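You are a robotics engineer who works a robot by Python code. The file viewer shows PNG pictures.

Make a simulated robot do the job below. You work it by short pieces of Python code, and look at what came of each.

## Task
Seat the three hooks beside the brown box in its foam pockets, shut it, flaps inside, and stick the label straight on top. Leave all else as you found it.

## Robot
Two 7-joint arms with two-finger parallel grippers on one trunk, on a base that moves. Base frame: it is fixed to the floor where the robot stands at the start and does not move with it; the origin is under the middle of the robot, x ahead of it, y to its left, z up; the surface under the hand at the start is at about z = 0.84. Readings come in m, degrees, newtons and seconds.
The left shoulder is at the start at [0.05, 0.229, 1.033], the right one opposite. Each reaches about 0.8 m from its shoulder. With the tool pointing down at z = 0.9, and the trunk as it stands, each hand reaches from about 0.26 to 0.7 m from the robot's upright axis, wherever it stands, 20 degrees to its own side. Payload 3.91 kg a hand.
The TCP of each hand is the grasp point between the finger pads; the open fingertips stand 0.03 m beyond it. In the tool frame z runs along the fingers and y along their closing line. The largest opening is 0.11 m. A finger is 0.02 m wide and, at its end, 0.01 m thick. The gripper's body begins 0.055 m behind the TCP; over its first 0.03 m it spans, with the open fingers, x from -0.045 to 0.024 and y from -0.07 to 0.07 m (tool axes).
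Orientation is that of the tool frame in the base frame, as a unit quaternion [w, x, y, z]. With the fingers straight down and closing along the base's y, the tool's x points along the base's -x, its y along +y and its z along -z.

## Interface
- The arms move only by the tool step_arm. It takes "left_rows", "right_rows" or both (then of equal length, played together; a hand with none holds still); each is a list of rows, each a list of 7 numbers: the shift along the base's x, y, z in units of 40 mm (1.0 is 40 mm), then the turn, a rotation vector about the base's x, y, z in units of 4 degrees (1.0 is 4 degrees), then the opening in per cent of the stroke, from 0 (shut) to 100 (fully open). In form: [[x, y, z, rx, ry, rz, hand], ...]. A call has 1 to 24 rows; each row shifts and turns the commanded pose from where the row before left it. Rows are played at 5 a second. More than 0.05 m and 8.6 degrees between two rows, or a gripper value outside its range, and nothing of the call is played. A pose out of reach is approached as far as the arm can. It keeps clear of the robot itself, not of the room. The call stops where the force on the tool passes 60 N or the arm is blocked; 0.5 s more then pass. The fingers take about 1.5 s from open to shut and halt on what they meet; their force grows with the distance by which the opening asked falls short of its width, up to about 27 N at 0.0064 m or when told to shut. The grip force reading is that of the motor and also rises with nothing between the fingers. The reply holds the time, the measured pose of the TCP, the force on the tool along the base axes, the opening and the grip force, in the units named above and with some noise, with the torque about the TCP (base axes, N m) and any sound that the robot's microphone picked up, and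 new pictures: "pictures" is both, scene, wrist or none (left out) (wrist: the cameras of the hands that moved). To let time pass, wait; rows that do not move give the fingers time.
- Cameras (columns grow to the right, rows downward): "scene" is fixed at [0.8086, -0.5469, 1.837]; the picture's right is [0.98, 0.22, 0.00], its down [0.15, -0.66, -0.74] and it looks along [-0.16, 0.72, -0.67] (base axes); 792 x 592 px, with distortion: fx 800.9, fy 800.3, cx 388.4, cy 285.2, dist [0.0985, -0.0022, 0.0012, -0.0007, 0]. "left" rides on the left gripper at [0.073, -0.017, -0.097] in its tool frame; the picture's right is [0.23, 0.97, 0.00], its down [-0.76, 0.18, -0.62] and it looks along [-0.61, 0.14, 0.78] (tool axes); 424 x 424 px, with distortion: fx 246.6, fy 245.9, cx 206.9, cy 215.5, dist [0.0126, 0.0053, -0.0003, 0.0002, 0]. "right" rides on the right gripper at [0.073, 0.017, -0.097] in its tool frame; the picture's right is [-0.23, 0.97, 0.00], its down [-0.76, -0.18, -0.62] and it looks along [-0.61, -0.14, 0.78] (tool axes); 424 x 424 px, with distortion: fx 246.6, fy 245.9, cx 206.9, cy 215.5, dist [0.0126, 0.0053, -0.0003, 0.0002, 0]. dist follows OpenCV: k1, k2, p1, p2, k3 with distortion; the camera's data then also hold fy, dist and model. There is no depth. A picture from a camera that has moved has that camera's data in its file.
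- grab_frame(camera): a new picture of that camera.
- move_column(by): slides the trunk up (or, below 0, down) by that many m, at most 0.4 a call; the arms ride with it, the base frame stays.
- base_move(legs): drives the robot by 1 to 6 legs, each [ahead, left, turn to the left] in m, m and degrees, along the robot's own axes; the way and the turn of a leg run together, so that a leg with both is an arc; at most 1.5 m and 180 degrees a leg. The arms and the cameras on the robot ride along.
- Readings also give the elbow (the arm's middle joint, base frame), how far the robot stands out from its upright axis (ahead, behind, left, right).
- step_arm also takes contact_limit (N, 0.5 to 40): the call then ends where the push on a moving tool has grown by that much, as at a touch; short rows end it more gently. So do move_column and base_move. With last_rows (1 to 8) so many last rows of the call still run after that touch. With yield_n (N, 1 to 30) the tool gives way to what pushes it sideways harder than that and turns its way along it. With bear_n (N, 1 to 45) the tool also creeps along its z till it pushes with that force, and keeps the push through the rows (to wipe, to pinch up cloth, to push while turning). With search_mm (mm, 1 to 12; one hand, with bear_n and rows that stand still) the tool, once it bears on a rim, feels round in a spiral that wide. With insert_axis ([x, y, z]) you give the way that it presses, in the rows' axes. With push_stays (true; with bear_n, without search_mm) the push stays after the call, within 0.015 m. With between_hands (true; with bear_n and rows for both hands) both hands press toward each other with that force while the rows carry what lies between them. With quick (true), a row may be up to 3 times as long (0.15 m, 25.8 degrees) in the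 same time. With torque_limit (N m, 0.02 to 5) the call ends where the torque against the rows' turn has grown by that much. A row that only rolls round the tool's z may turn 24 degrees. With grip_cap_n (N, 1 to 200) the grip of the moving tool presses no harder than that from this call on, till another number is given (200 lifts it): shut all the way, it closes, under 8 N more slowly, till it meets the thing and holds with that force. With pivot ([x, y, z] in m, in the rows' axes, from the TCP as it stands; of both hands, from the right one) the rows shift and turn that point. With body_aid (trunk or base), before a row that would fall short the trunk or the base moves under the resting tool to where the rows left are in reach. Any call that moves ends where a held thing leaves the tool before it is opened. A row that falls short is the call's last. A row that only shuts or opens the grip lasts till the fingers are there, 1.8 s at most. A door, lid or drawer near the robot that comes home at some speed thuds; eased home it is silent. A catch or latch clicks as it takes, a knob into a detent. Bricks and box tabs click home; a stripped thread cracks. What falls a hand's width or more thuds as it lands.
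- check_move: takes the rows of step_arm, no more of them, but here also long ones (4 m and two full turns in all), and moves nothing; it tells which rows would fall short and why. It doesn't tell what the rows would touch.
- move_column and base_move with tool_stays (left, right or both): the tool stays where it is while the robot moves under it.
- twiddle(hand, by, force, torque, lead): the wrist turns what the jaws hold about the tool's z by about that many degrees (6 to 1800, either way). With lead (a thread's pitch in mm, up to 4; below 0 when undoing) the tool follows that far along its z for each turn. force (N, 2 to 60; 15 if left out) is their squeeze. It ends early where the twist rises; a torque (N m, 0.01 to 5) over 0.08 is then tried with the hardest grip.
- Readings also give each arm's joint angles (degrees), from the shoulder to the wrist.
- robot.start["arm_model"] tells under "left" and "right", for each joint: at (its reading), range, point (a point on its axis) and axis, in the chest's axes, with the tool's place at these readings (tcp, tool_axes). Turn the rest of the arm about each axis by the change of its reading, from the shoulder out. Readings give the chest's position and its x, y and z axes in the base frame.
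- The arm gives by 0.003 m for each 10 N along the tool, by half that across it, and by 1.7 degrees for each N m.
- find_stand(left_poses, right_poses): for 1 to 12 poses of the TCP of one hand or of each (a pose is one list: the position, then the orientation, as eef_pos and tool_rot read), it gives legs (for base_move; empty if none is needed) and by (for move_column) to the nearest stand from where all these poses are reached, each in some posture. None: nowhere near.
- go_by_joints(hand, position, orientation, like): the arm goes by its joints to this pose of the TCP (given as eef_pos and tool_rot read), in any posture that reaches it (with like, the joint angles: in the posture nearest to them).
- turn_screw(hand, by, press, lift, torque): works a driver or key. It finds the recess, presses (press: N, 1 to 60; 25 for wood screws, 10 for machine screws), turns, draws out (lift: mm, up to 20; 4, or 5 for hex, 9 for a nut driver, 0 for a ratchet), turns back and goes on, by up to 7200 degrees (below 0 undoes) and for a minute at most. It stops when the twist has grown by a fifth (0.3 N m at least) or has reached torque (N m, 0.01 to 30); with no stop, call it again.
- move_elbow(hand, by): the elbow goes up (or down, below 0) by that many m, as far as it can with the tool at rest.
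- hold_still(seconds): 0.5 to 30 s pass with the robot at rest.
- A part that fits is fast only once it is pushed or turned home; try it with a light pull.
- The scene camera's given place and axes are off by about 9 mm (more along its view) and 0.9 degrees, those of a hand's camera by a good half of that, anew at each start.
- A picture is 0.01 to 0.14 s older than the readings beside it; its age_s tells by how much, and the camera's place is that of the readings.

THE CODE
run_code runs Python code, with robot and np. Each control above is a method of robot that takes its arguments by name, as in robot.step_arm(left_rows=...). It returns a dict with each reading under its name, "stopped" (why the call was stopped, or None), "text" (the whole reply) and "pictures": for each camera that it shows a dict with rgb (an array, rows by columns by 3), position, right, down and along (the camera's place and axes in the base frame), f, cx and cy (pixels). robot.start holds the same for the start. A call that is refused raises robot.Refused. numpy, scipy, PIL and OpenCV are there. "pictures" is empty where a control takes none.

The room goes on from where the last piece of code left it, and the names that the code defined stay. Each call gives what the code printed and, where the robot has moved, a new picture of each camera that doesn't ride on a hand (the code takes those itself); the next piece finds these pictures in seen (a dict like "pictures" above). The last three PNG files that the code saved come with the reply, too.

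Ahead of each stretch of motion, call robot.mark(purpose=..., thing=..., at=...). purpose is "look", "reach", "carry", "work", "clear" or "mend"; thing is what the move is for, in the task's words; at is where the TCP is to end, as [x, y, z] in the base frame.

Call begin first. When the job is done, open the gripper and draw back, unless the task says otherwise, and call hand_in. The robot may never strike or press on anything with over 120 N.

Request:
begin()

```text
The code runs in /workdir/runs/start0.
time: 0.0
left_eef_pos: [0.3803, 0.3897, 1.0567]
left_tool_rot: [0.0, 0.0, 1.0, 0.0]
left_contact_force: [-0.7, -0.1, 0.3]
left_wrist_torque: [-0.01, 0.0, -0.03]
left_gripper_width: 0.1102
left_finger_force: 0.0
left_joint angles: [-10.3, 122.3, 26.3, 99.7, 123.8, -96.6, 22.2]
left_elbow: [0.0968, 0.4854, 1.1998]
right_eef_pos: [0.4799, -0.0242, 0.978]
right_tool_rot: [0.001, 0.0, 1.0, 0.0]
right_contact_force: [-0.3, -0.3, 0.0]
right_wrist_torque: [0.01, -0.02, 0.05]
right_gripper_width: 0.1099
right_finger_force: 0.1
right_joint angles: [93.5, 12.3, -69.9, 79.6, -90.3, 111.1, -112.1]
right_elbow: [0.354, -0.2755, 1.0605]
trunk travel left (down, up): [-0.253, 0.25]
robot x, y, heading: [0.001, -0.0019, 0.1]
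stands out: [0.525, 0.295, 0.558, 0.345]
chest position: [0.0004, 0.0006, 1.034]
chest axes: [[1.0, 0.0, 0.0], [0.0, 1.0, 0.0], [0.0, 0.0, 1.0]]
at 0 s; pictures: scene
```

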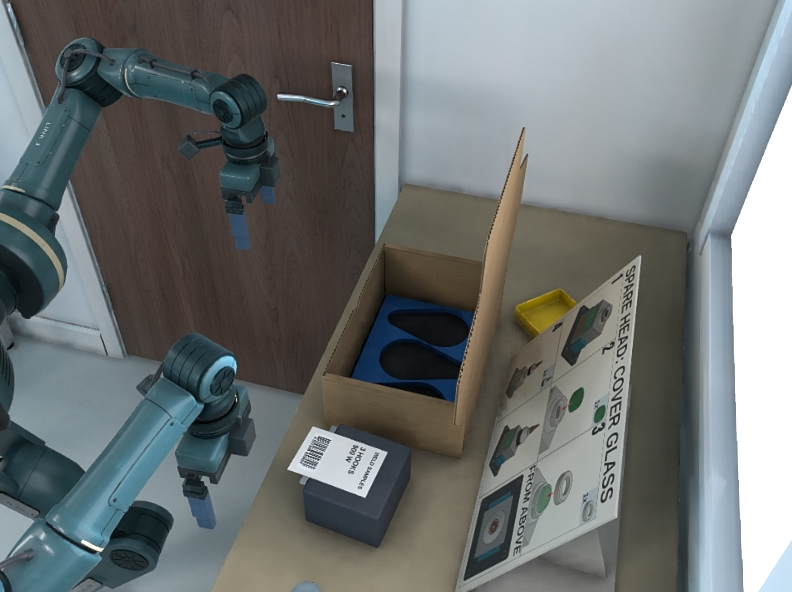

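```python
from PIL import Image
import cv2
print(robot.start.keys())
print(robot.start['text'][:200])
print(robot.start['arm_model'])
P={}
for c in ['scene','left','right']:
    r=robot.grab_frame(camera=c)
    p=r['pictures'][c]; P[c]=p
    print(c,{k:v for k,v in p.items() if k!='rgb'})
    im=Image.fromarray(p['rgb']); im=im.resize((im.width*2,im.height*2),Image.LANCZOS); im.save(c+'.png')
```

```text
dict_keys(['stopped', 'text', 'time', 'left_eef_pos', 'left_tool_rot', 'left_contact_force', 'left_wrist_torque', 'left_gripper_width', 'left_finger_force', 'left_joint angles', 'left_elbow', 'right_eef_pos', 'right_tool_rot', 'right_contact_force', 'right_wrist_torque', 'right_gripper_width', 'right_finger_force', 'right_joint angles', 'right_elbow', 'trunk travel left (down, up)', 'robot x, y, heading', 'stands out', 'chest position', 'chest axes', 'pictures', 'arm_model'])
time: 0.0
left_eef_pos: [0.3803, 0.3897, 1.0567]
left_tool_rot: [0.0, 0.0, 1.0, 0.0]
left_contact_force: [-0.7, -0.1, 0.3]
left_wrist_torque: [-0.01, 0.0, -0.03]
left_gripper_width: 0.1102
left_finger
{'left': {'at': [-10.33, 122.33, 26.25, 99.67, 123.83, -96.63, 22.25], 'range': [[-66.0, 170.0], [-23.0, 147.0], [-147.0, 147.0], [2.0, 144.0], [-164.0, 164.0], [-115.0, 115.0], [-172.0, 172.0]], 'point': [[0.05, 0.1646, 0.0], [0.05, 0.229, 0.0], [0.0589, 0.3076, 0.0489], [0.0987, 0.4862, 0.1672], [0.1921, 0.4661, 0.1894], [0.3797, 0.3895, 0.213], [0.3797, 0.3896, 0.158]], 'axis': [[0.0, -1.0, 0.0], [0.9838, 0.0, -0.1794], [-0.0959, -0.845, -0.5261], [0.2993, 0.4796, -0.8249], [-0.9198, 0.3751, -0.1156], [-0.3776, -0.926, -0.0004], [-0.0003, -0.0003, 1.0]], 'slides': [False, False, False, False, False, False, False], 'tcp': [0.3798, 0.3896, 0.023], 'tool_axes': [[-1.0, -0.0011, -0.0003], [-0.0011, 1.0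, 0.0003], [0.0003, 0.0003, -1.0]]}, 'right': {'at': [93.53, 12.29, -69.93, 79.59, -90.31, 111.09, -112.15], 'range': [[-66.0, 170.0], [-23.0, 147.0], [-147.0, 147.0], [2.0, 144.0], [-164.0, 164.0], [-115.0, 115.0], [-172.0, 172.0]], 'point': [[0.05, -0.1646, 0.0], [0.05, -0.229, 0.0], [0.1407, -0.2488, 0.0056], [0.3559, -0.2767, 0.0257], [0.4082, -0.2012, 0.0602], [0.48, -0.0249, 0.1336], [0.48, -0.0249, 0.0786]], 'axis': [[0.0, -1.0, 0.0], [0.0615, 0.0, -0.9981], [0.9752, -0.2129, 0.0601], [-0.1307, -0.3353, 0.933], [0.3518, 0.8641, 0.3599], [-0.9262, 0.3771, 0.0], [0.0, 0.0, -1.0]], 'slides': [False, False, False, False, False, False, False], 'tcp': [0.48, -0.0249, -0.0564], 'tool_axes': [[-1.0, 0.0001, 0.0], [0.0001, 1.0, 0.0], [0.0, 0.0, -1.0]]}}
scene {'position': array([ 0.8086, -0.5469,  1.837 ]), 'right': array([0.9764, 0.2159, 0.    ]), 'down': array([ 0.1453, -0.6571, -0.7397]), 'along': array([-0.1597,  0.7223, -0.6729]), 'f': 800.9, 'cx': 388.4, 'cy': 285.2, 'fy': 800.3, 'dist': array([ 0.0985, -0.0022,  0.0012, -0.0007,  0.    ]), 'model': 'radial', 'age_s': 0.093}
left {'position': array([0.307 , 0.3725, 1.1529]), 'right': array([-0.2287,  0.9735, -0.0011]), 'down': array([0.7613, 0.1796, 0.623 ]), 'along': array([ 0.6067,  0.1417, -0.7822]), 'f': 246.6, 'cx': 206.9, 'cy': 215.5, 'fy': 245.9, 'dist': array([ 0.0126,  0.0053, -0.0003,  0.0002,  0.    ]), 'model': 'radial', 'age_s': 0.097}
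right {'position': array([ 0.4073, -0.0085,  1.0736]), 'right': array([0.2269, 0.9739, 0.0011]), 'down': array([ 0.7618, -0.1782,  0.6228]), 'along': array([ 0.6068, -0.1405, -0.7824]), 'f': 246.6, 'cx': 206.9, 'cy': 215.5, 'fy': 245.9, 'dist': array([ 0.0126,  0.0053, -0.0003,  0.0002,  0.    ]), 'model': 'radial', 'age_s': 0.085}
at 0 s; pictures: scene.png, left.png, right.png
```

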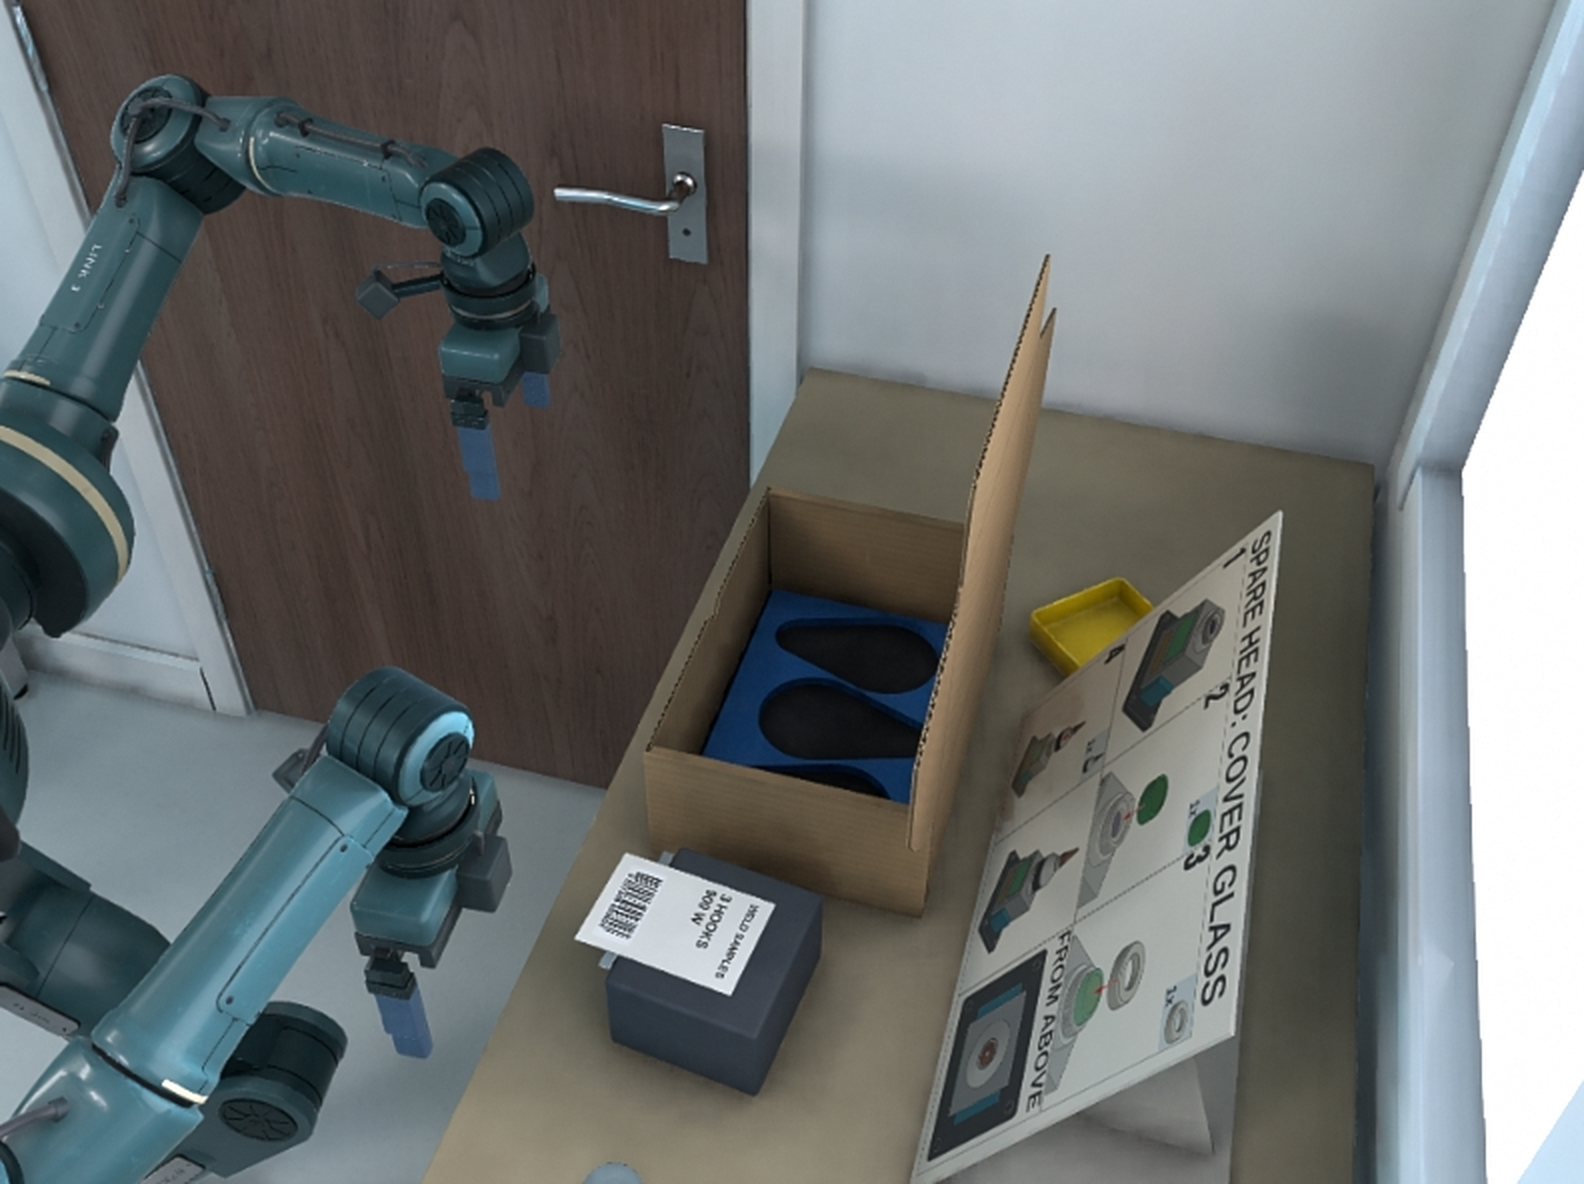

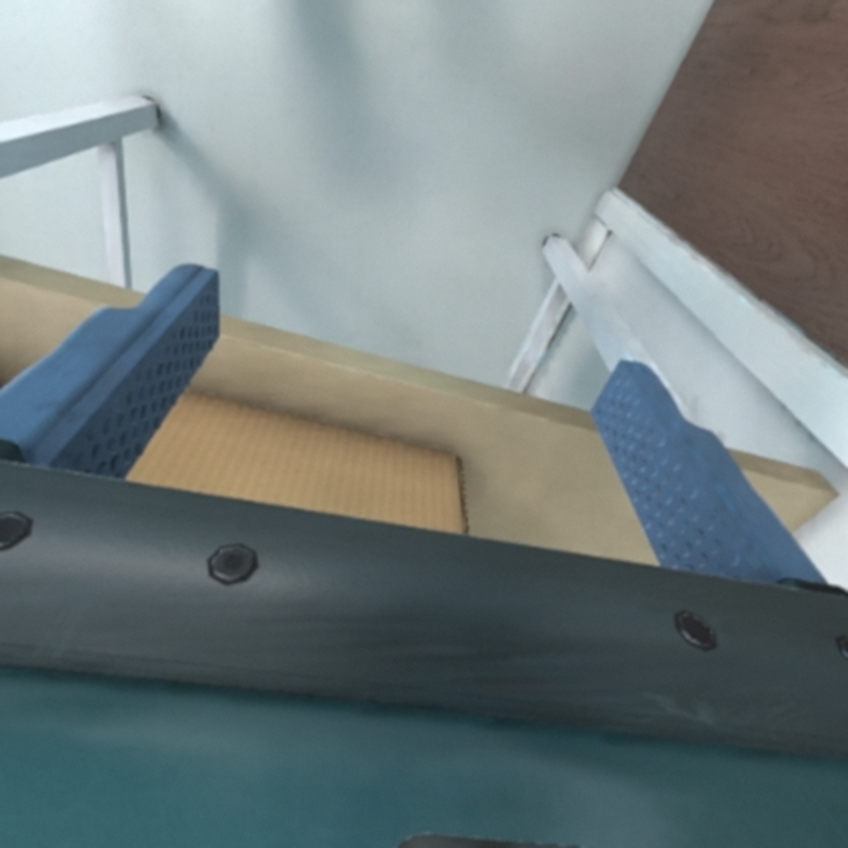

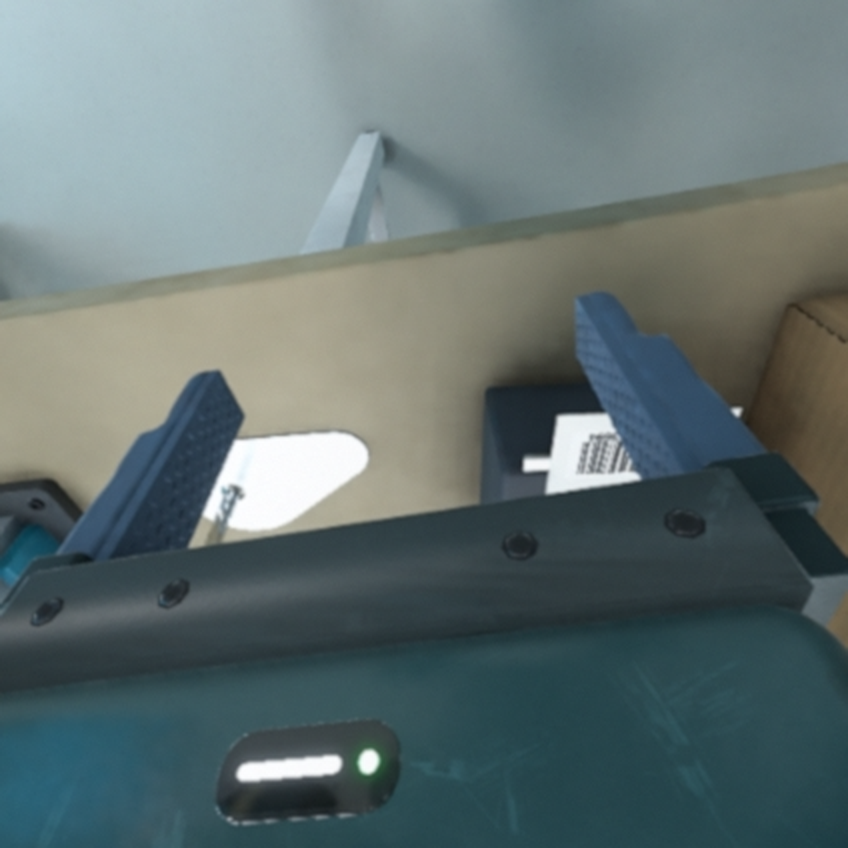

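```python
from scipy.spatial.transform import Rotation as Rot
np.set_printoptions(precision=4,suppress=True,linewidth=150)
def K(p): return np.array([[p['f'],0,p['cx']],[0,p['fy'],p['cy']],[0,0,1.]])
def Rm(p): return np.array([p['right'],p['down'],p['along']])
def ray(p,u,v):
    n=cv2.undistortPoints(np.array([[[u,v]]],float),K(p),np.array(p['dist'],float))[0,0]
    d=Rm(p).T@np.array([n[0],n[1],1.]); return d/np.linalg.norm(d)
def onz(p,u,v,z):
    d=ray(p,u,v); o=np.array(p['position']); return o+d*(z-o[2])/d[2]
def onplane(p,u,v,p0,n):
    d=ray(p,u,v); o=np.array(p['position']); return o+d*(np.dot(np.array(p0)-o,n))/np.dot(d,n)
def proj(p,X):
    X=np.atleast_2d(np.array(X,float)); c=(X-np.array(p['position']))@Rm(p).T
    uv,_=cv2.projectPoints(c,np.zeros(3),np.zeros(3),K(p),np.array(p['dist'],float)); return uv[:,0]
def tri(obs):
    A=np.zeros((3,3));b=np.zeros(3)
    for p,u,v in obs:
        d=ray(p,u,v);M=np.eye(3)-np.outer(d,d);A+=M;b+=M@np.array(p['position'])
    X=np.linalg.solve(A,b)
    return X,[proj(p,X)[0]-[u,v] for p,u,v in obs]
def crop(p,x0,y0,x1,y1,s,name,gamma=1.0,grid=0):
    a=p['rgb'] if isinstance(p,dict) else p
    a=(255*(a/255.)**gamma).astype(np.uint8)
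    im=Image.fromarray(a).crop((x0,y0,x1,y1)); im=im.resize((im.width*s,im.height*s),Image.BICUBIC)
    if grid:
        from PIL import ImageDraw
        d=ImageDraw.Draw(im)
        for x in range((x0//grid+1)*grid,x1,grid):
            X=(x-x0+.5)*s; d.line([(X,0),(X,8)],fill=(255,0,0)); d.text((X-8,10),str(x),fill=(255,0,0))
            for y in range((y0//grid+1)*grid,y1,grid):
                Y=(y-y0+.5)*s; d.ellipse([X-1,Y-1,X+1,Y+1],fill=(255,0,0))
        for y in range((y0//grid+1)*grid,y1,grid):
            Y=(y-y0+.5)*s; d.line([(0,Y),(8,Y)],fill=(255,0,0)); d.text((10,Y-5),str(y),fill=(255,0,0))
    im.save(name)
S0=P['scene']
for n,(u,v) in dict(tabFL=(405,184),tabBL=(687,232),tabF=(212,591),boxNB=(461,457),boxNF=(326,421),blk1=(377,547),blk2=(305,518),hook=(306,583)).items():
    print(n,onz(S0,u,v,0.84))
R0=P['right']
for n,(u,v) in dict(tip=(184,228),big=(120,250),blk=(243,195),box=(395,152),other=(20,245)).items():
    print(n,onz(R0,u,v,0.84))
crop(S0,300,110,560,470,4,'a.png',0.8,20)
crop(S0,270,400,430,592,6,'b.png',0.8,20)
crop(R0,0,150,250,320,5,'c.png',1,20)
```

```text
tabFL [0.537  0.8463 0.84  ]
tabBL [1.1123 0.8027 0.84  ]
tabF [ 0.4769 -0.0961  0.84  ]
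boxNB [0.7598 0.175  0.84  ]
boxNF [0.5451 0.196  0.84  ]
blk1 [0.6705 0.007  0.84  ]
blk2 [0.5627 0.0281 0.84  ]
hook [ 0.5917 -0.0613  0.84  ]
tip [ 0.6016 -0.0832  0.84  ]
big [ 0.6201 -0.1792  0.84  ]
blk [ 0.5688 -0.0038  0.84  ]
box [0.5522 0.1504 0.84  ]
other [ 0.5809 -0.3029  0.84  ]
at 0 s; pictures: a.png, b.png, c.png
```

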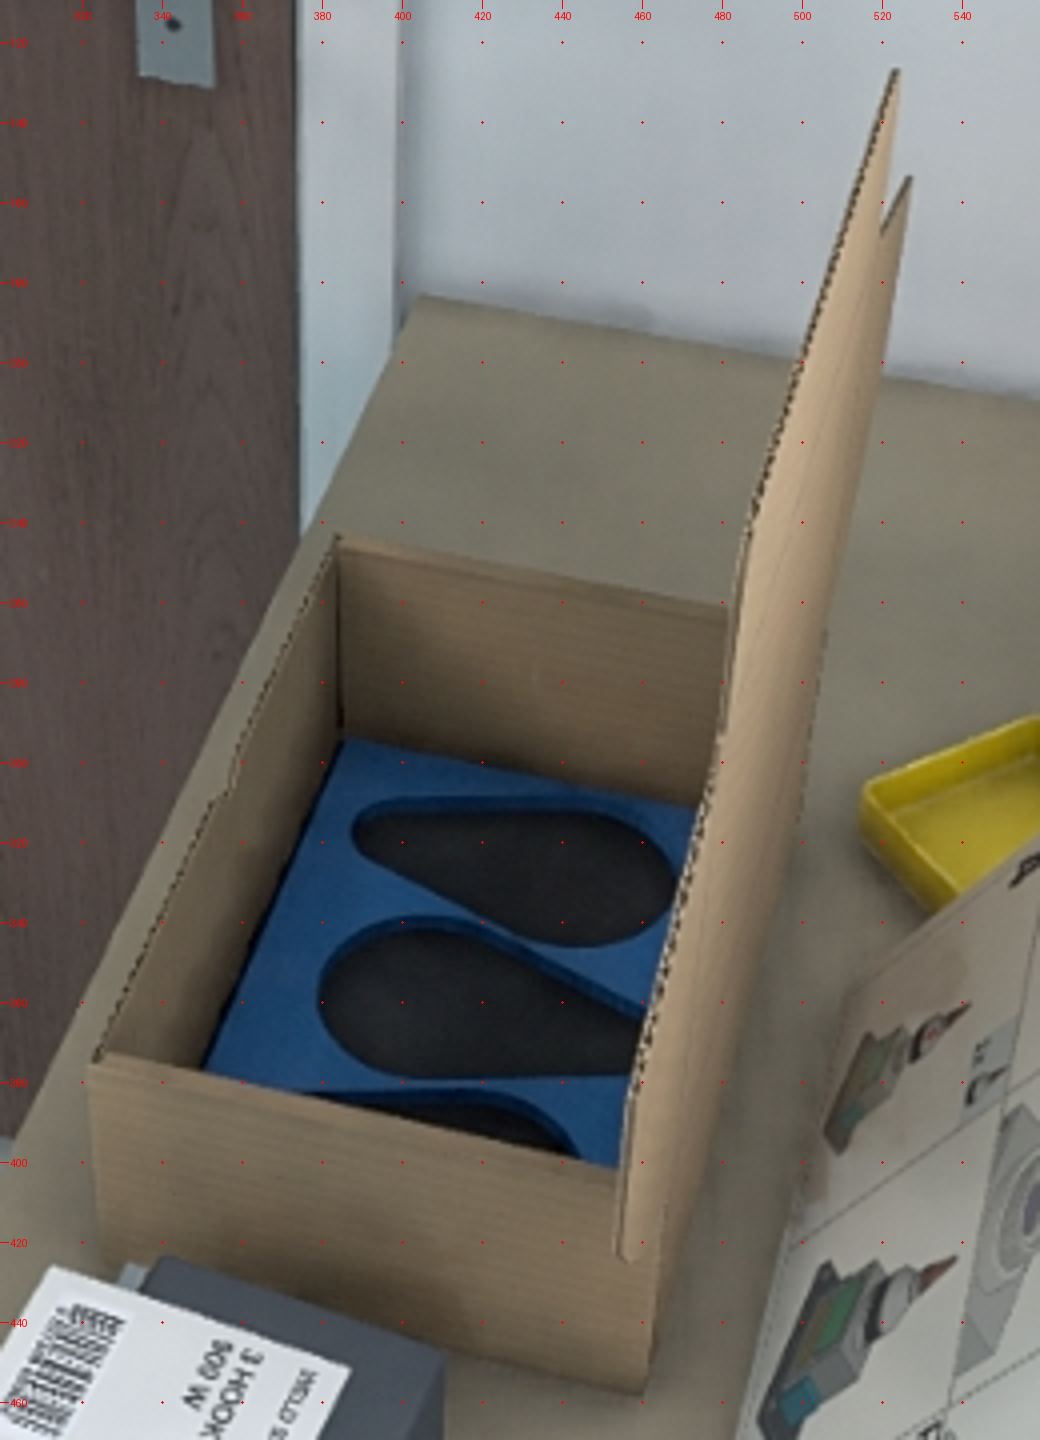

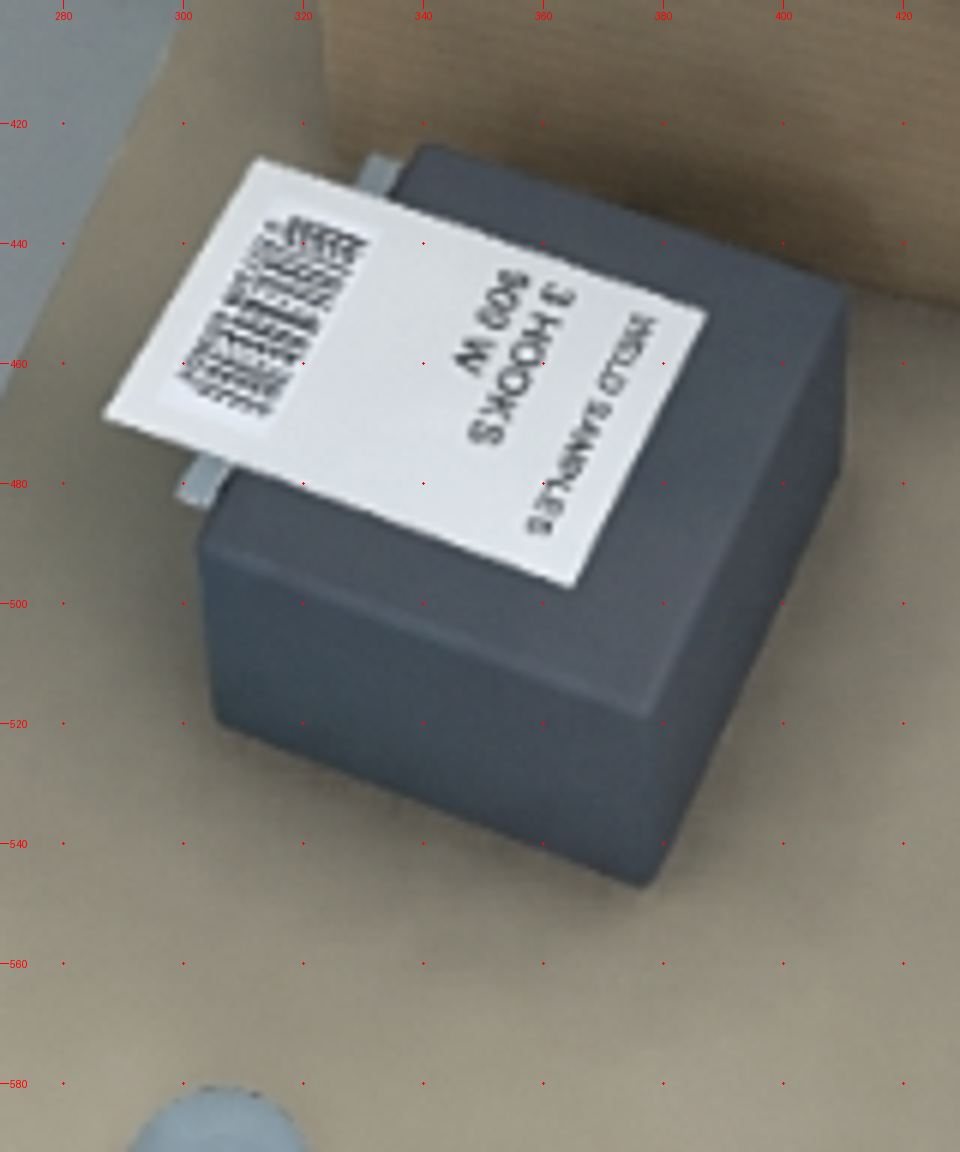

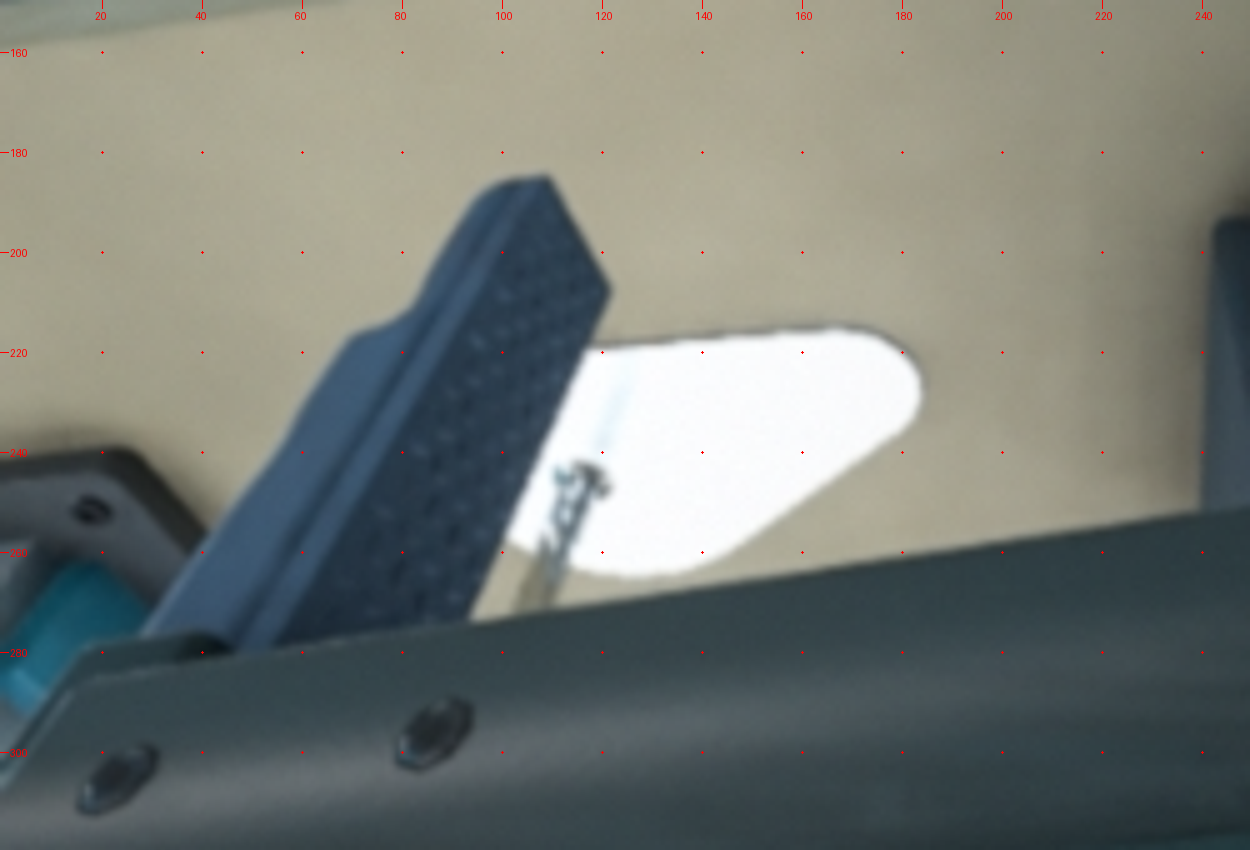

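```python
st=robot.start
def q2R(q): return Rot.from_quat([q[1],q[2],q[3],q[0]]).as_matrix()
def R2q(R):
    q=Rot.from_matrix(R).as_quat(); return [q[3],q[0],q[1],q[2]]
def tips(s,h):
    p=np.array(s[h+'_eef_pos']);R=q2R(s[h+'_tool_rot']);w=s[h+'_gripper_width']/2
    return np.array([p+R@np.array([x,sy*(w+t),0.03]) for sy in (-1,1) for t in (0,0.01) for x in (-0.01,0.01)])
def overlay(p,pts,x0,y0,x1,y1,s,name,gamma=1.0,lines=()):
    from PIL import ImageDraw
    crop(p,x0,y0,x1,y1,s,name,gamma,0)
    im=Image.open(name);d=ImageDraw.Draw(im)
    if len(pts):
      for u,v in proj(p,pts):
        X=(u-x0+.5)*s;Y=(v-y0+.5)*s;d.ellipse([X-2,Y-2,X+2,Y+2],fill=(255,0,0))
    for L in lines:
        uv=proj(p,L); d.line([((u-x0+.5)*s,(v-y0+.5)*s) for u,v in uv],fill=(0,255,0),width=1)
    im.save(name)
print(proj(S0,tips(st,'left')),proj(S0,tips(st,'right')))
overlay(S0,tips(st,'left'),200,150,300,270,8,'a.png')
overlay(S0,tips(st,'right'),160,420,280,540,8,'b.png')
overlay(R0,tips(st,'right'),60,110,360,260,5,'c.png')
L0=P['left']
print(onz(L0,77,55,0),onz(L0,275,120,0),onz(R0,186,68,0))
```

```text
[[248.0368 259.1039]
 [235.7711 257.2963]
 [245.8111 263.2003]
 [233.4766 261.3739]
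 [270.8932 216.9282]
 [259.3317 215.3115]
 [272.8276 213.3495]
 [261.3256 211.7488]] [[215.2748 535.4297]
 [199.6915 532.4116]
 [212.0764 542.9139]
 [196.3745 539.853 ]
 [247.1712 460.6396]
 [232.7681 458.034 ]
 [249.8095 454.4404]
 [235.5038 451.8679]]
[ 0.5356 -0.0964  0.    ] [0.5877 0.7555 0.    ] [ 0.5313 -0.1168  0.    ]
at 0 s; pictures: a.png, b.png, c.png
```

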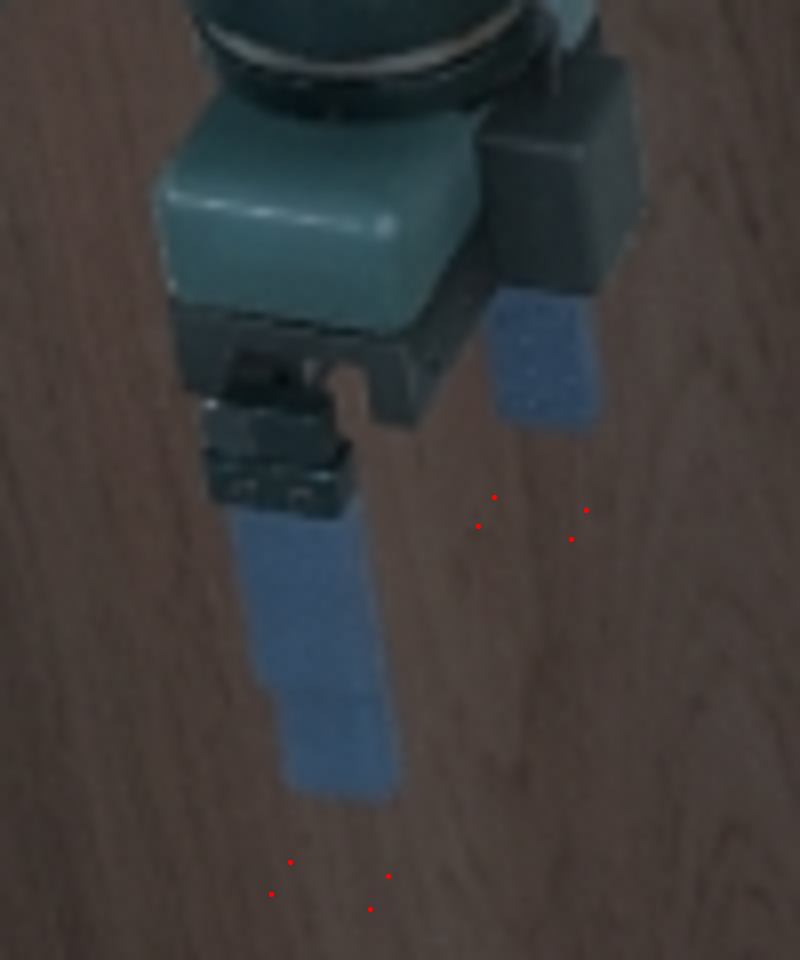

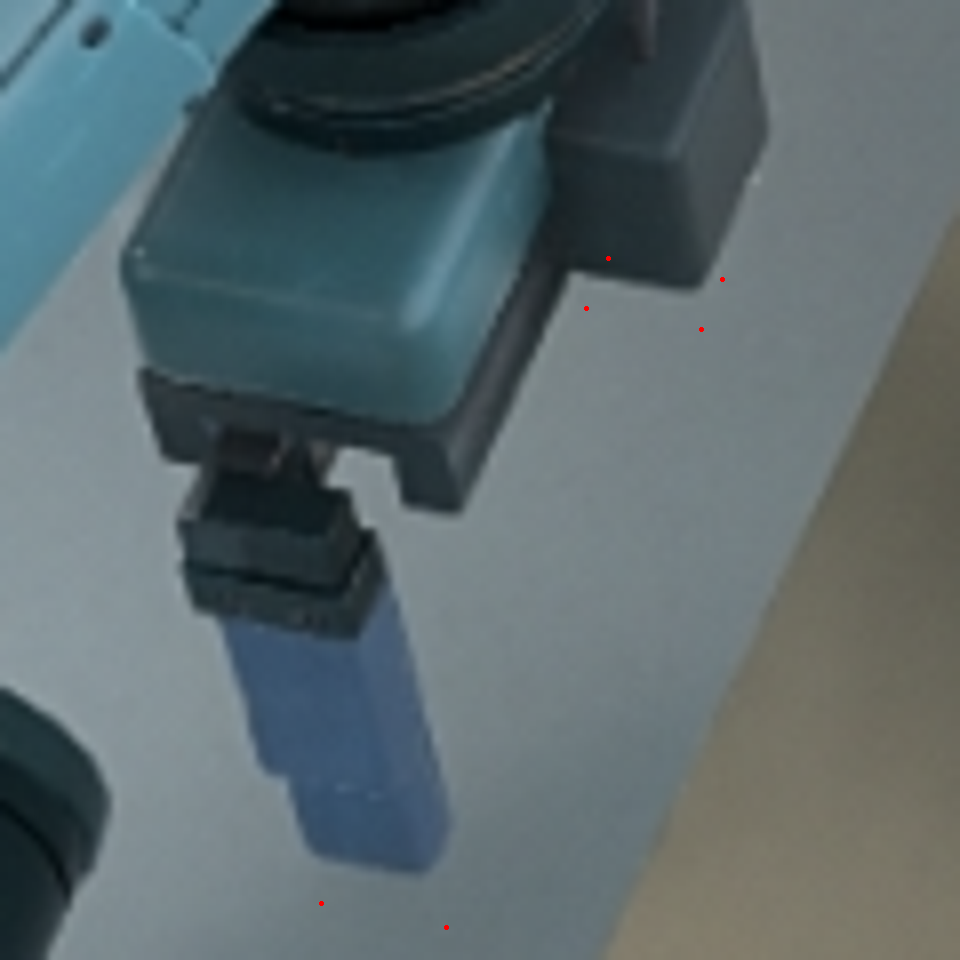

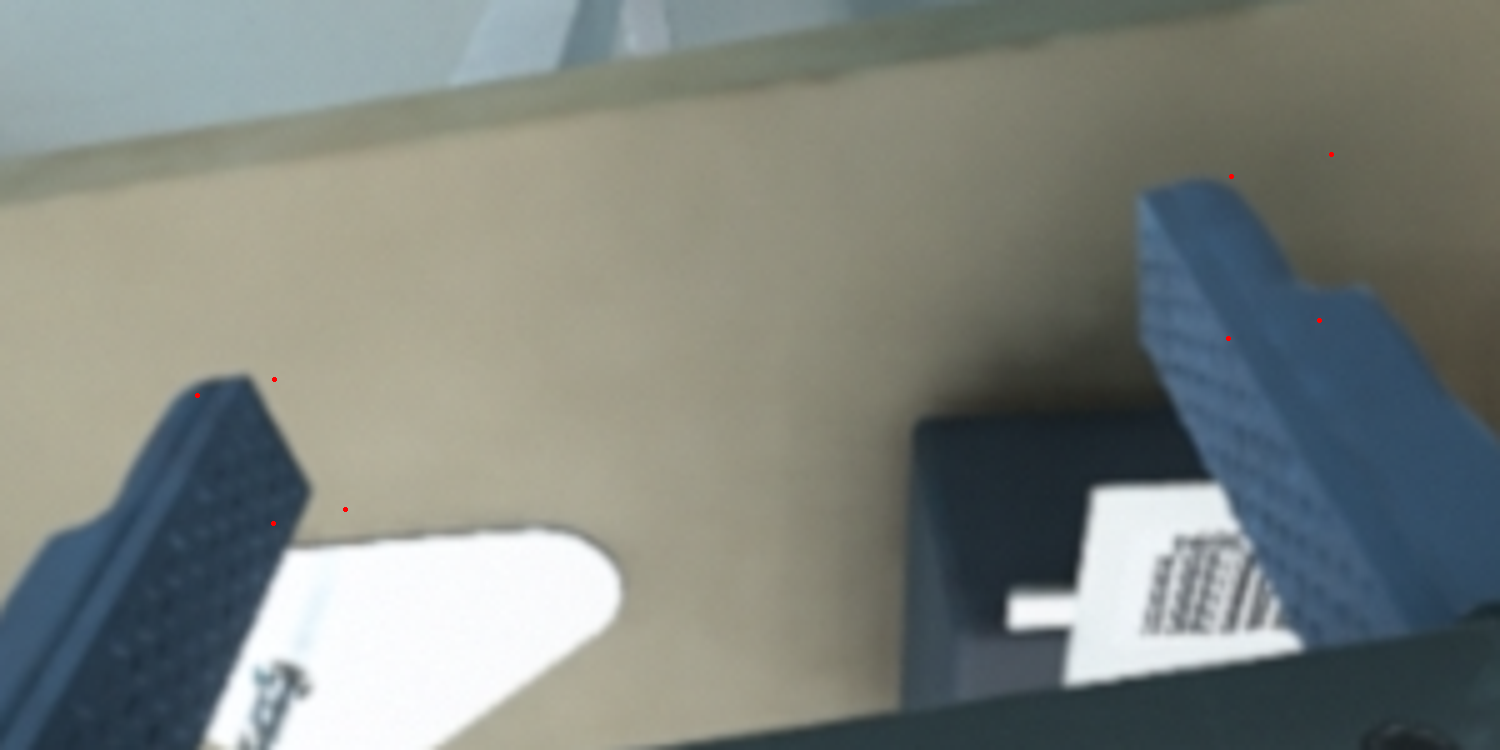

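```python
overlay(L0,tips(st,'left'),60,110,360,270,5,'a.png')
crop(R0,220,70,424,260,6,'b.png',0.8,20)
```

```text
at 0 s; pictures: a.png, b.png
```

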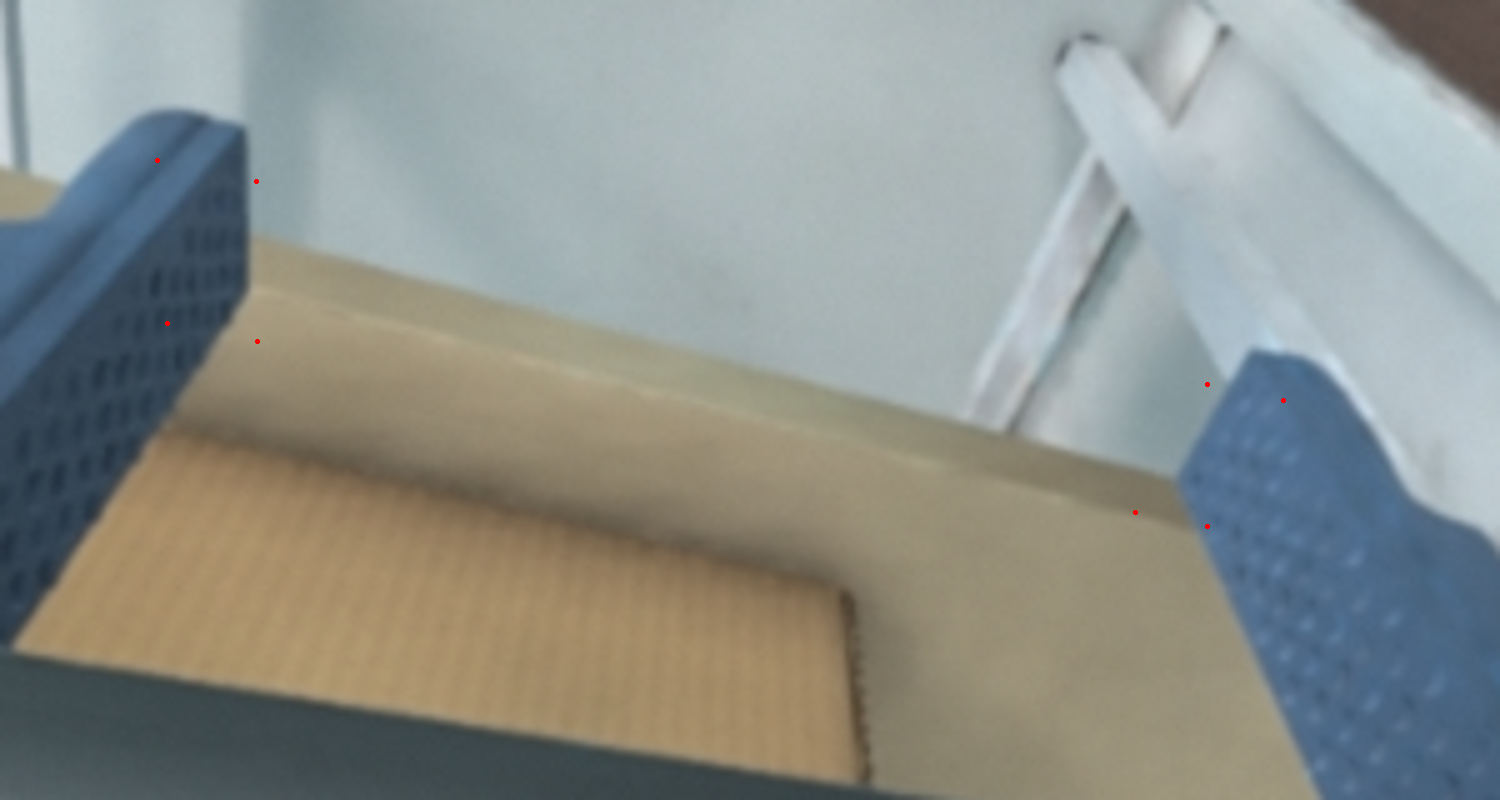

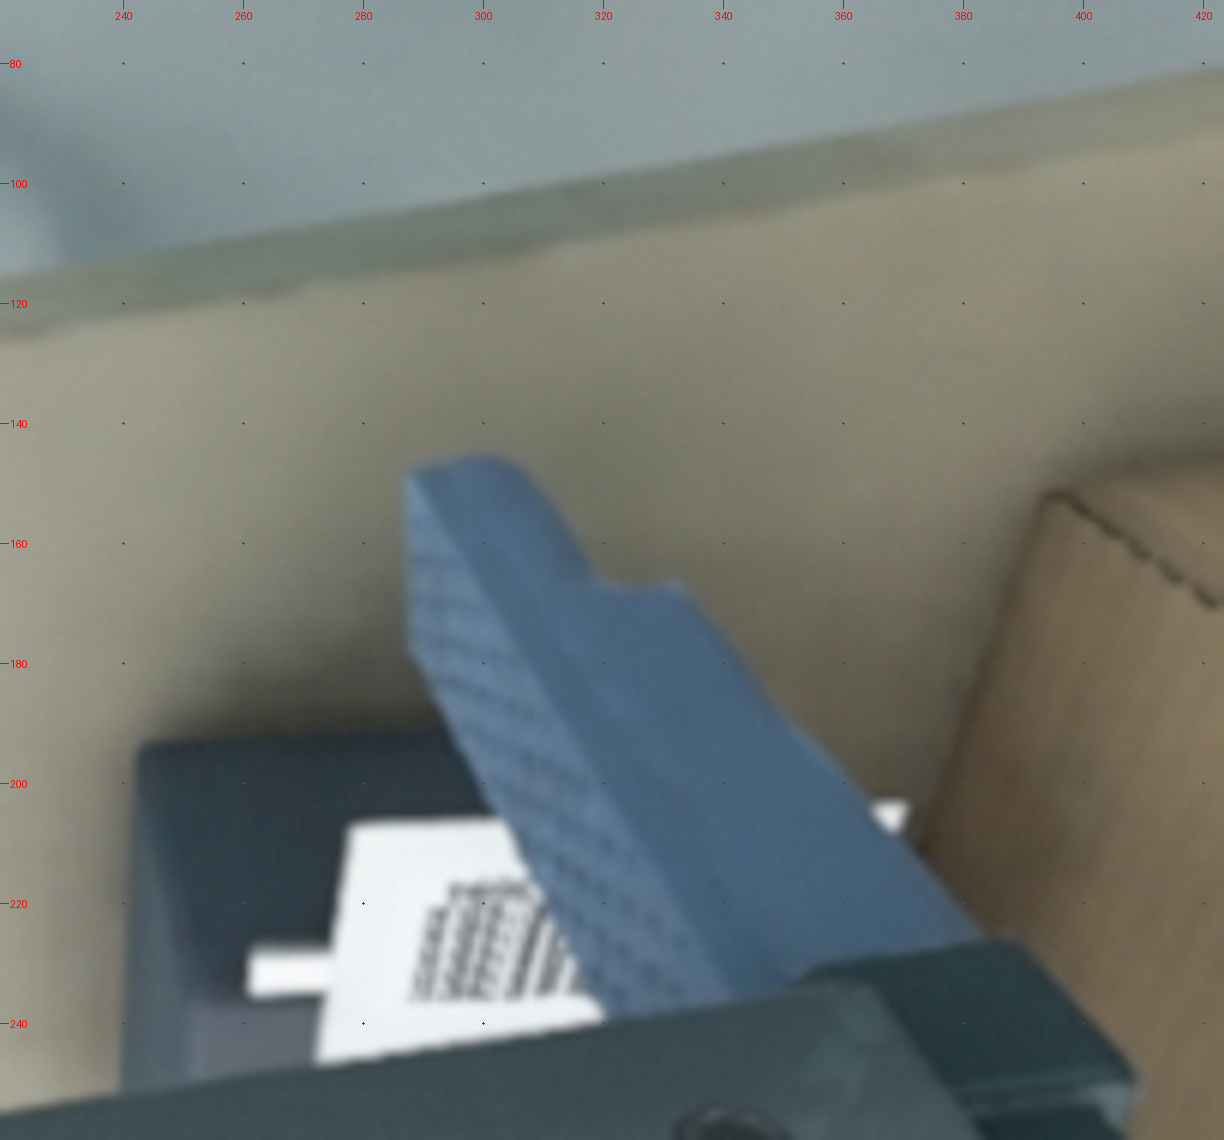

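```python
from scipy.optimize import least_squares
CAL={c:np.zeros(6) for c in ['scene','left','right']}
for c in P: P[c]['cam']=c
def C(p,cal=None):
    if 'raw' in p: p=p['raw']
    c=(cal or CAL)[p['cam']]; R=Rm(p); U,_,Vt=np.linalg.svd(R); R=U@Vt
    R2=Rot.from_rotvec(c[3:]).as_matrix()@R
    q=dict(p); q['position']=np.array(p['position'])+R.T@c[:3]; q['right'],q['down'],q['along']=R2; q['raw']=p
    return q
tR=tips(st,'right');tL=tips(st,'left')
KN=[(R0,tR[1],109.1,184.3,1),(R0,tR[0],122.1,207.5,1),(R0,tR[5],287.1,147.9,1),(R0,tR[4],287.5,177.9,1),
(L0,tL[1],108.5,134.3,1),(L0,tL[0],109.3,167.5,1),(L0,tL[5],309.9,179.1,1),(L0,tL[4],294.9,206.3,1),
(S0,(tL[2]+tL[3])/2,242.5,250,1),(S0,(tL[4]+tL[5])/2,268.2,203.3,.7),(S0,(tR[2]+tR[3])/2,205.5,528.8,1),(S0,tR[0],216,523.9,1)]
SH={'labNL':[(S0,286.5,468.8,.7),(R0,277.8,206.7,.7)],'bar':[(S0,298.8,481.7,1),(R0,261,229,1)],
'tabFL':[(S0,404,183,1.5),(L0,419,247,1.5)],'blk':[(S0,305,519,1.5),(R0,243,194,1.5)],'leg':[(L0,77,55,3),(R0,186,68,3)]}
EXTRA=[]
def BA(verbose=True):
    names=list(SH); cams=['scene','left','right']
    X0=[tri([(C(o[0]),o[1],o[2]) for o in SH[n]])[0] for n in names]
    x0=np.concatenate([CAL[c] for c in cams]+X0)
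    def f(x):
        cal={c:x[6*i:6*i+6] for i,c in enumerate(cams)}; r=[]; cache={}
        def cc(p):
            if id(p) not in cache: cache[id(p)]=C(p,cal)
            return cache[id(p)]
        r+=list(cal['scene']/np.array([.007,.007,.014,.012,.012,.012]))
        for c in cams[1:]: r+=list(cal[c]/np.array([.004,.004,.007,.007,.007,.007]))
        for p,X,u,v,s in KN: r+=list((proj(cc(p),X)[0]-[u,v])/s)
        pts={n:x[18+3*i:21+3*i] for i,n in enumerate(names)}
        for n in names:
            for p,u,v,s in SH[n]: r+=list((proj(cc(p),pts[n])[0]-[u,v])/s)
        for e in EXTRA: r+=list(np.atleast_1d(e(pts,cc)))
        return np.array(r)
    s=least_squares(f,x0,x_scale=0.01,loss='soft_l1',f_scale=2)
    for i,c in enumerate(cams): CAL[c]=s.x[6*i:6*i+6]
    pts={n:s.x[18+3*i:21+3*i] for i,n in enumerate(names)}
    if verbose:
        for c in cams: print(c,CAL[c][:3]*1000,np.degrees(CAL[c][3:]))
        print('known res',[np.round(proj(C(p),X)[0]-[u,v],1).tolist() for p,X,u,v,_ in KN])
        for n in names: print(n,pts[n],[np.round(proj(C(p),pts[n])[0]-[u,v],1).tolist() for p,u,v,_ in SH[n]])
    return pts
PT=BA()
S=C(S0)
for n,(u,v) in dict(tabFL=(405,184),tabF=(212,591),boxNB=(460,457.5),blk1=(377,547),blk2=(305,518),hook=(307,580.5),sign1=(457,590),sign2=(510,358)).items():
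    print(n,onz(S,u,v,0.84))
print(onz(C(R0),395,151,.84),onz(C(R0),184,228,.84),onz(C(L0),230,228,.84))
for z in (0.93,0.94,0.95,.96):
    print(z,[onz(S,u,v,z) for u,v in [(322,374),(383.5,243),(466,405)]])
```

```text
scene [1.9798 4.064  9.2857] [0.6693 0.3463 0.2291]
left [-1.8256  3.6366  8.0637] [-0.0326  0.0853  0.1782]
right [  5.5616   0.8369 -10.2001] [ 0.3275 -0.5742  0.3072]
known res [[-0.2, -0.4], [0.4, 1.0], [-0.5, -0.3], [-0.3, -0.4], [0.2, -0.5], [-0.1, 1.3], [0.3, -0.5], [-0.6, 0.1], [-0.2, -0.5], [-0.0, 0.0], [0.3, -0.1], [0.9, -1.0]]
labNL [0.538  0.0306 0.916 ] [[-0.3, 0.5], [0.4, 0.1]]
bar [0.56   0.0149 0.9164] [[-0.4, 0.6], [0.5, 0.2]]
tabFL [0.5348 0.801  0.8428] [[-0.0, 0.0], [0.0, 0.0]]
blk [0.5671 0.0055 0.8458] [[0.1, -0.1], [-0.1, -0.1]]
leg [ 0.5436 -0.107  -0.0221] [[0.1, -1.4], [0.7, 1.2]]
tabFL [0.5367 0.8019 0.84  ]
tabF [ 0.4811 -0.1122  0.84  ]
boxNB [0.7568 0.1538 0.84  ]
blk1 [ 0.6712 -0.0097  0.84  ]
blk2 [0.5651 0.01   0.84  ]
hook [ 0.5943 -0.0738  0.84  ]
sign1 [ 0.7839 -0.0435  0.84  ]
sign2 [0.8062 0.3644 0.84  ]
[0.5528 0.166  0.84  ] [ 0.6077 -0.0767  0.84  ] [0.5715 0.4714 0.84  ]
0.93 [array([0.5414, 0.1891, 0.93  ]), array([0.5614, 0.5005, 0.93  ]), array([0.7561, 0.1792, 0.93  ])]
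0.94 [array([0.5444, 0.1809, 0.94  ]), array([0.5641, 0.4889, 0.94  ]), array([0.7567, 0.1711, 0.94  ])]
0.95 [array([0.5474, 0.1728, 0.95  ]), array([0.5669, 0.4773, 0.95  ]), array([0.7573, 0.1631, 0.95  ])]
0.96 [array([0.5504, 0.1646, 0.96  ]), array([0.5697, 0.4656, 0.96  ]), array([0.7579, 0.155 , 0.96  ])]
at 0 s; pictures: none, as the robot has not moved
```

```python
from scipy.spatial.transform import Slerp
from scipy.interpolate import PchipInterpolator
RD=q2R([0,0,1,0])
def Rz(a): return Rot.from_euler('z',a,degrees=True).as_matrix()
def Ry(a): return Rot.from_euler('y',a,degrees=True).as_matrix()
def Rx(a): return Rot.from_euler('x',a,degrees=True).as_matrix()
def Rax(ax,a): ax=np.array(ax,float); return Rot.from_rotvec(ax/np.linalg.norm(ax)*np.radians(a)).as_matrix()
def unit(v): v=np.array(v,float); return v/np.linalg.norm(v)
def Rzy(z,y):
    z=unit(z); y=np.array(y,float); y=unit(y-z*(y@z)); return np.array([np.cross(y,z),y,z]).T
last=dict(st)
GR={'left':100.,'right':100.}
def pose(h): return np.array(last[h+'_eef_pos']),q2R(last[h+'_tool_rot'])
def path(h,wps,n=None,v=0.035,w=7.0,start=None,ease=True):
    """wps: list of (pos,R,grip); smooth path -> list of poses"""
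    p0,R0_=start[:2] if start else pose(h); g0=start[2] if start else GR[h]
    Ps=[p0];Rs=[R0_];Gs=[g0]
    for p,R,g in wps:
        Ps.append(np.array(p,float) if p is not None else Ps[-1]);Rs.append(R if R is not None else Rs[-1]);Gs.append(g if g is not None else Gs[-1])
    T=[0]
    for i in range(1,len(Ps)):
        T.append(T[-1]+max(np.linalg.norm(Ps[i]-Ps[i-1])/v,np.degrees(Rot.from_matrix(Rs[i]@Rs[i-1].T).magnitude())/w,0.05))
    T=np.array(T)
    if n is None: n=int(np.ceil(T[-1]))+(2 if ease else 0)
    wt=np.ones(n)
    if ease and n>=5: wt[0]=wt[-1]=.3; wt[1]=wt[-2]=.7
    elif ease and n>=3: wt[0]=wt[-1]=.5
    t=np.clip(np.concatenate([[0],np.cumsum(wt)])/wt.sum()*T[-1],0,T[-1])
    pp=PchipInterpolator(T,np.array(Ps))(t); rr=Slerp(T,Rot.from_matrix(Rs))(t).as_matrix(); gg=np.interp(t,T,Gs)
    return list(zip(pp,rr,gg))
def rows(ps):
    return [[*map(float,(b[0]-a[0])/0.04),*map(float,np.degrees(Rot.from_matrix(b[1]@a[1].T).as_rotvec())/4),float(np.clip(b[2],0,100))] for a,b in zip(ps[:-1],ps[1:])]
def show(r,hs=('left','right')):
    print('t',r.get('time'),'stopped:',r.get('stopped'))
    for h in hs:
        print(h,'pos',r[h+'_eef_pos'],'q',r[h+'_tool_rot'],'F',r[h+'_contact_force'],'T',r[h+'_wrist_torque'],'w',r[h+'_gripper_width'],r[h+'_finger_force'],'\n   j',r[h+'_joint angles'],'elb',r[h+'_elbow'])
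    known=set(st)|{'arm_model'}
    for k in r:
        if k not in known: print(k,':',r[k])
def upd(r):
    last.update({k:v for k,v in r.items() if k!='pictures'}); return r
def play(left=None,right=None,quiet=False,**kw):
    d={h:rows(ps) for h,ps in (('left',left),('right',right)) if ps is not None}
    n=len(next(iter(d.values())))
    for i in range(0,n,24):
        r=upd(robot.step_arm(**{h+'_rows':d[h][i:i+24] for h in d},**kw))
        for h in d: GR[h]=d[h][i:i+24][-1][6]
        if r['stopped']: break
    if not quiet or r['stopped']: show(r,list(d))
    return r
def chk(left=None,right=None):
    d={h+'_rows':rows(ps) for h,ps in (('left',left),('right',right)) if ps is not None}
    r=robot.check_move(**d); print(r['text']); return r
def grab(c,name=None,s=2):
    r=robot.grab_frame(camera=c); p=r['pictures'][c]; p['cam']=c; p['state']=dict(last)
    if name:
        im=Image.fromarray(p['rgb']); im.resize((im.width*s,im.height*s),Image.LANCZOS).save(name)
    return p
AM=st['arm_model']
def fk(h,q):
    m=AM[h]; R=np.eye(3);t=np.zeros(3);pts=[];axs=[]
    for i in range(7):
        p=np.array(m['point'][i]);a=unit(m['axis'][i]); pts.append(R@p+t); axs.append(R@a)
        Ri=Rot.from_rotvec(a*np.radians(q[i]-m['at'][i])).as_matrix()
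        t=R@(p-Ri@p)+t; R=R@Ri
    return R@np.array(m['tcp'])+t,R@np.array(m['tool_axes']).T,np.array(pts),np.array(axs)
def ik(h,p,R,q0,base=None,it=200):
    # base: (x,y,heading,chest z)
    if base is None: base=(*last['robot x, y, heading'],last['chest position'][2])
    B=Rz(base[2]);o=np.array([base[0],base[1],base[3]]); p=B.T@(np.array(p)-o);R=B.T@R
    lo,hi=np.array(AM[h]['range']).T; q=np.array(q0,float)
    for k in range(it):
        pp,RR,pts,axs=fk(h,q); e=np.concatenate([p-pp,0.3*Rot.from_matrix(R@RR.T).as_rotvec()])
        if np.linalg.norm(e)<1e-4: break
        J=np.vstack([np.cross(axs,pp-pts).T,0.3*axs.T]); W=np.ones(7)
        for _ in range(2):
            dq=W*(J.T@np.linalg.solve((J*W)@J.T+1e-3*np.eye(6),e))
            W=np.where(((q>hi-8)&(dq>0))|((q<lo+8)&(dq<0)),0.01,W)
        dq=np.degrees(dq);dq*=min(1,8/np.abs(dq).max()); q=np.clip(q+dq,lo+3,hi-3)
    return q,np.linalg.norm(e),B@pts[3]+o
r=chk(right=path('right',[((0.55,-0.18,1.07),RD,100)]))
print(r.keys())
# door handle and wall
print(onplane(S,279,96,[0.536,0.76,0],[0.06,1,0]),onplane(S,342,93,[0.536,0.82,0],[0.06,1,0]), onz(S,130,358,0),onz(S,300,393,0))
print('base wheel',onz(S,168,515,0.1),onz(S,150,570,0.05))
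print(robot.find_stand(right_poses=[[0.62,-0.17,0.9,0,0,1,0],[0.72,-0.2,0.9,0,0,1,0],[0.705,0.41,0.93,0,0,1,0],[0.705,0.41,1.05,0,0,1,0]])['text'])
```

```text
every row is in reach
dict_keys(['stopped', 'text', 'every row is in reach', 'pictures'])
[0.2891 0.7748 1.028 ] [0.4011 0.8281 1.0196] [-0.319  0.883 -0.   ] [ 0.2216  0.8631 -0.    ]
base wheel [0.0602 0.3628 0.1   ] [0.059  0.2495 0.05  ]
legs: [[0.3, 0.3, 0.0], [0.0, 0.0, 15.0]]
by: 0.0
at 0 s; pictures: scene
```

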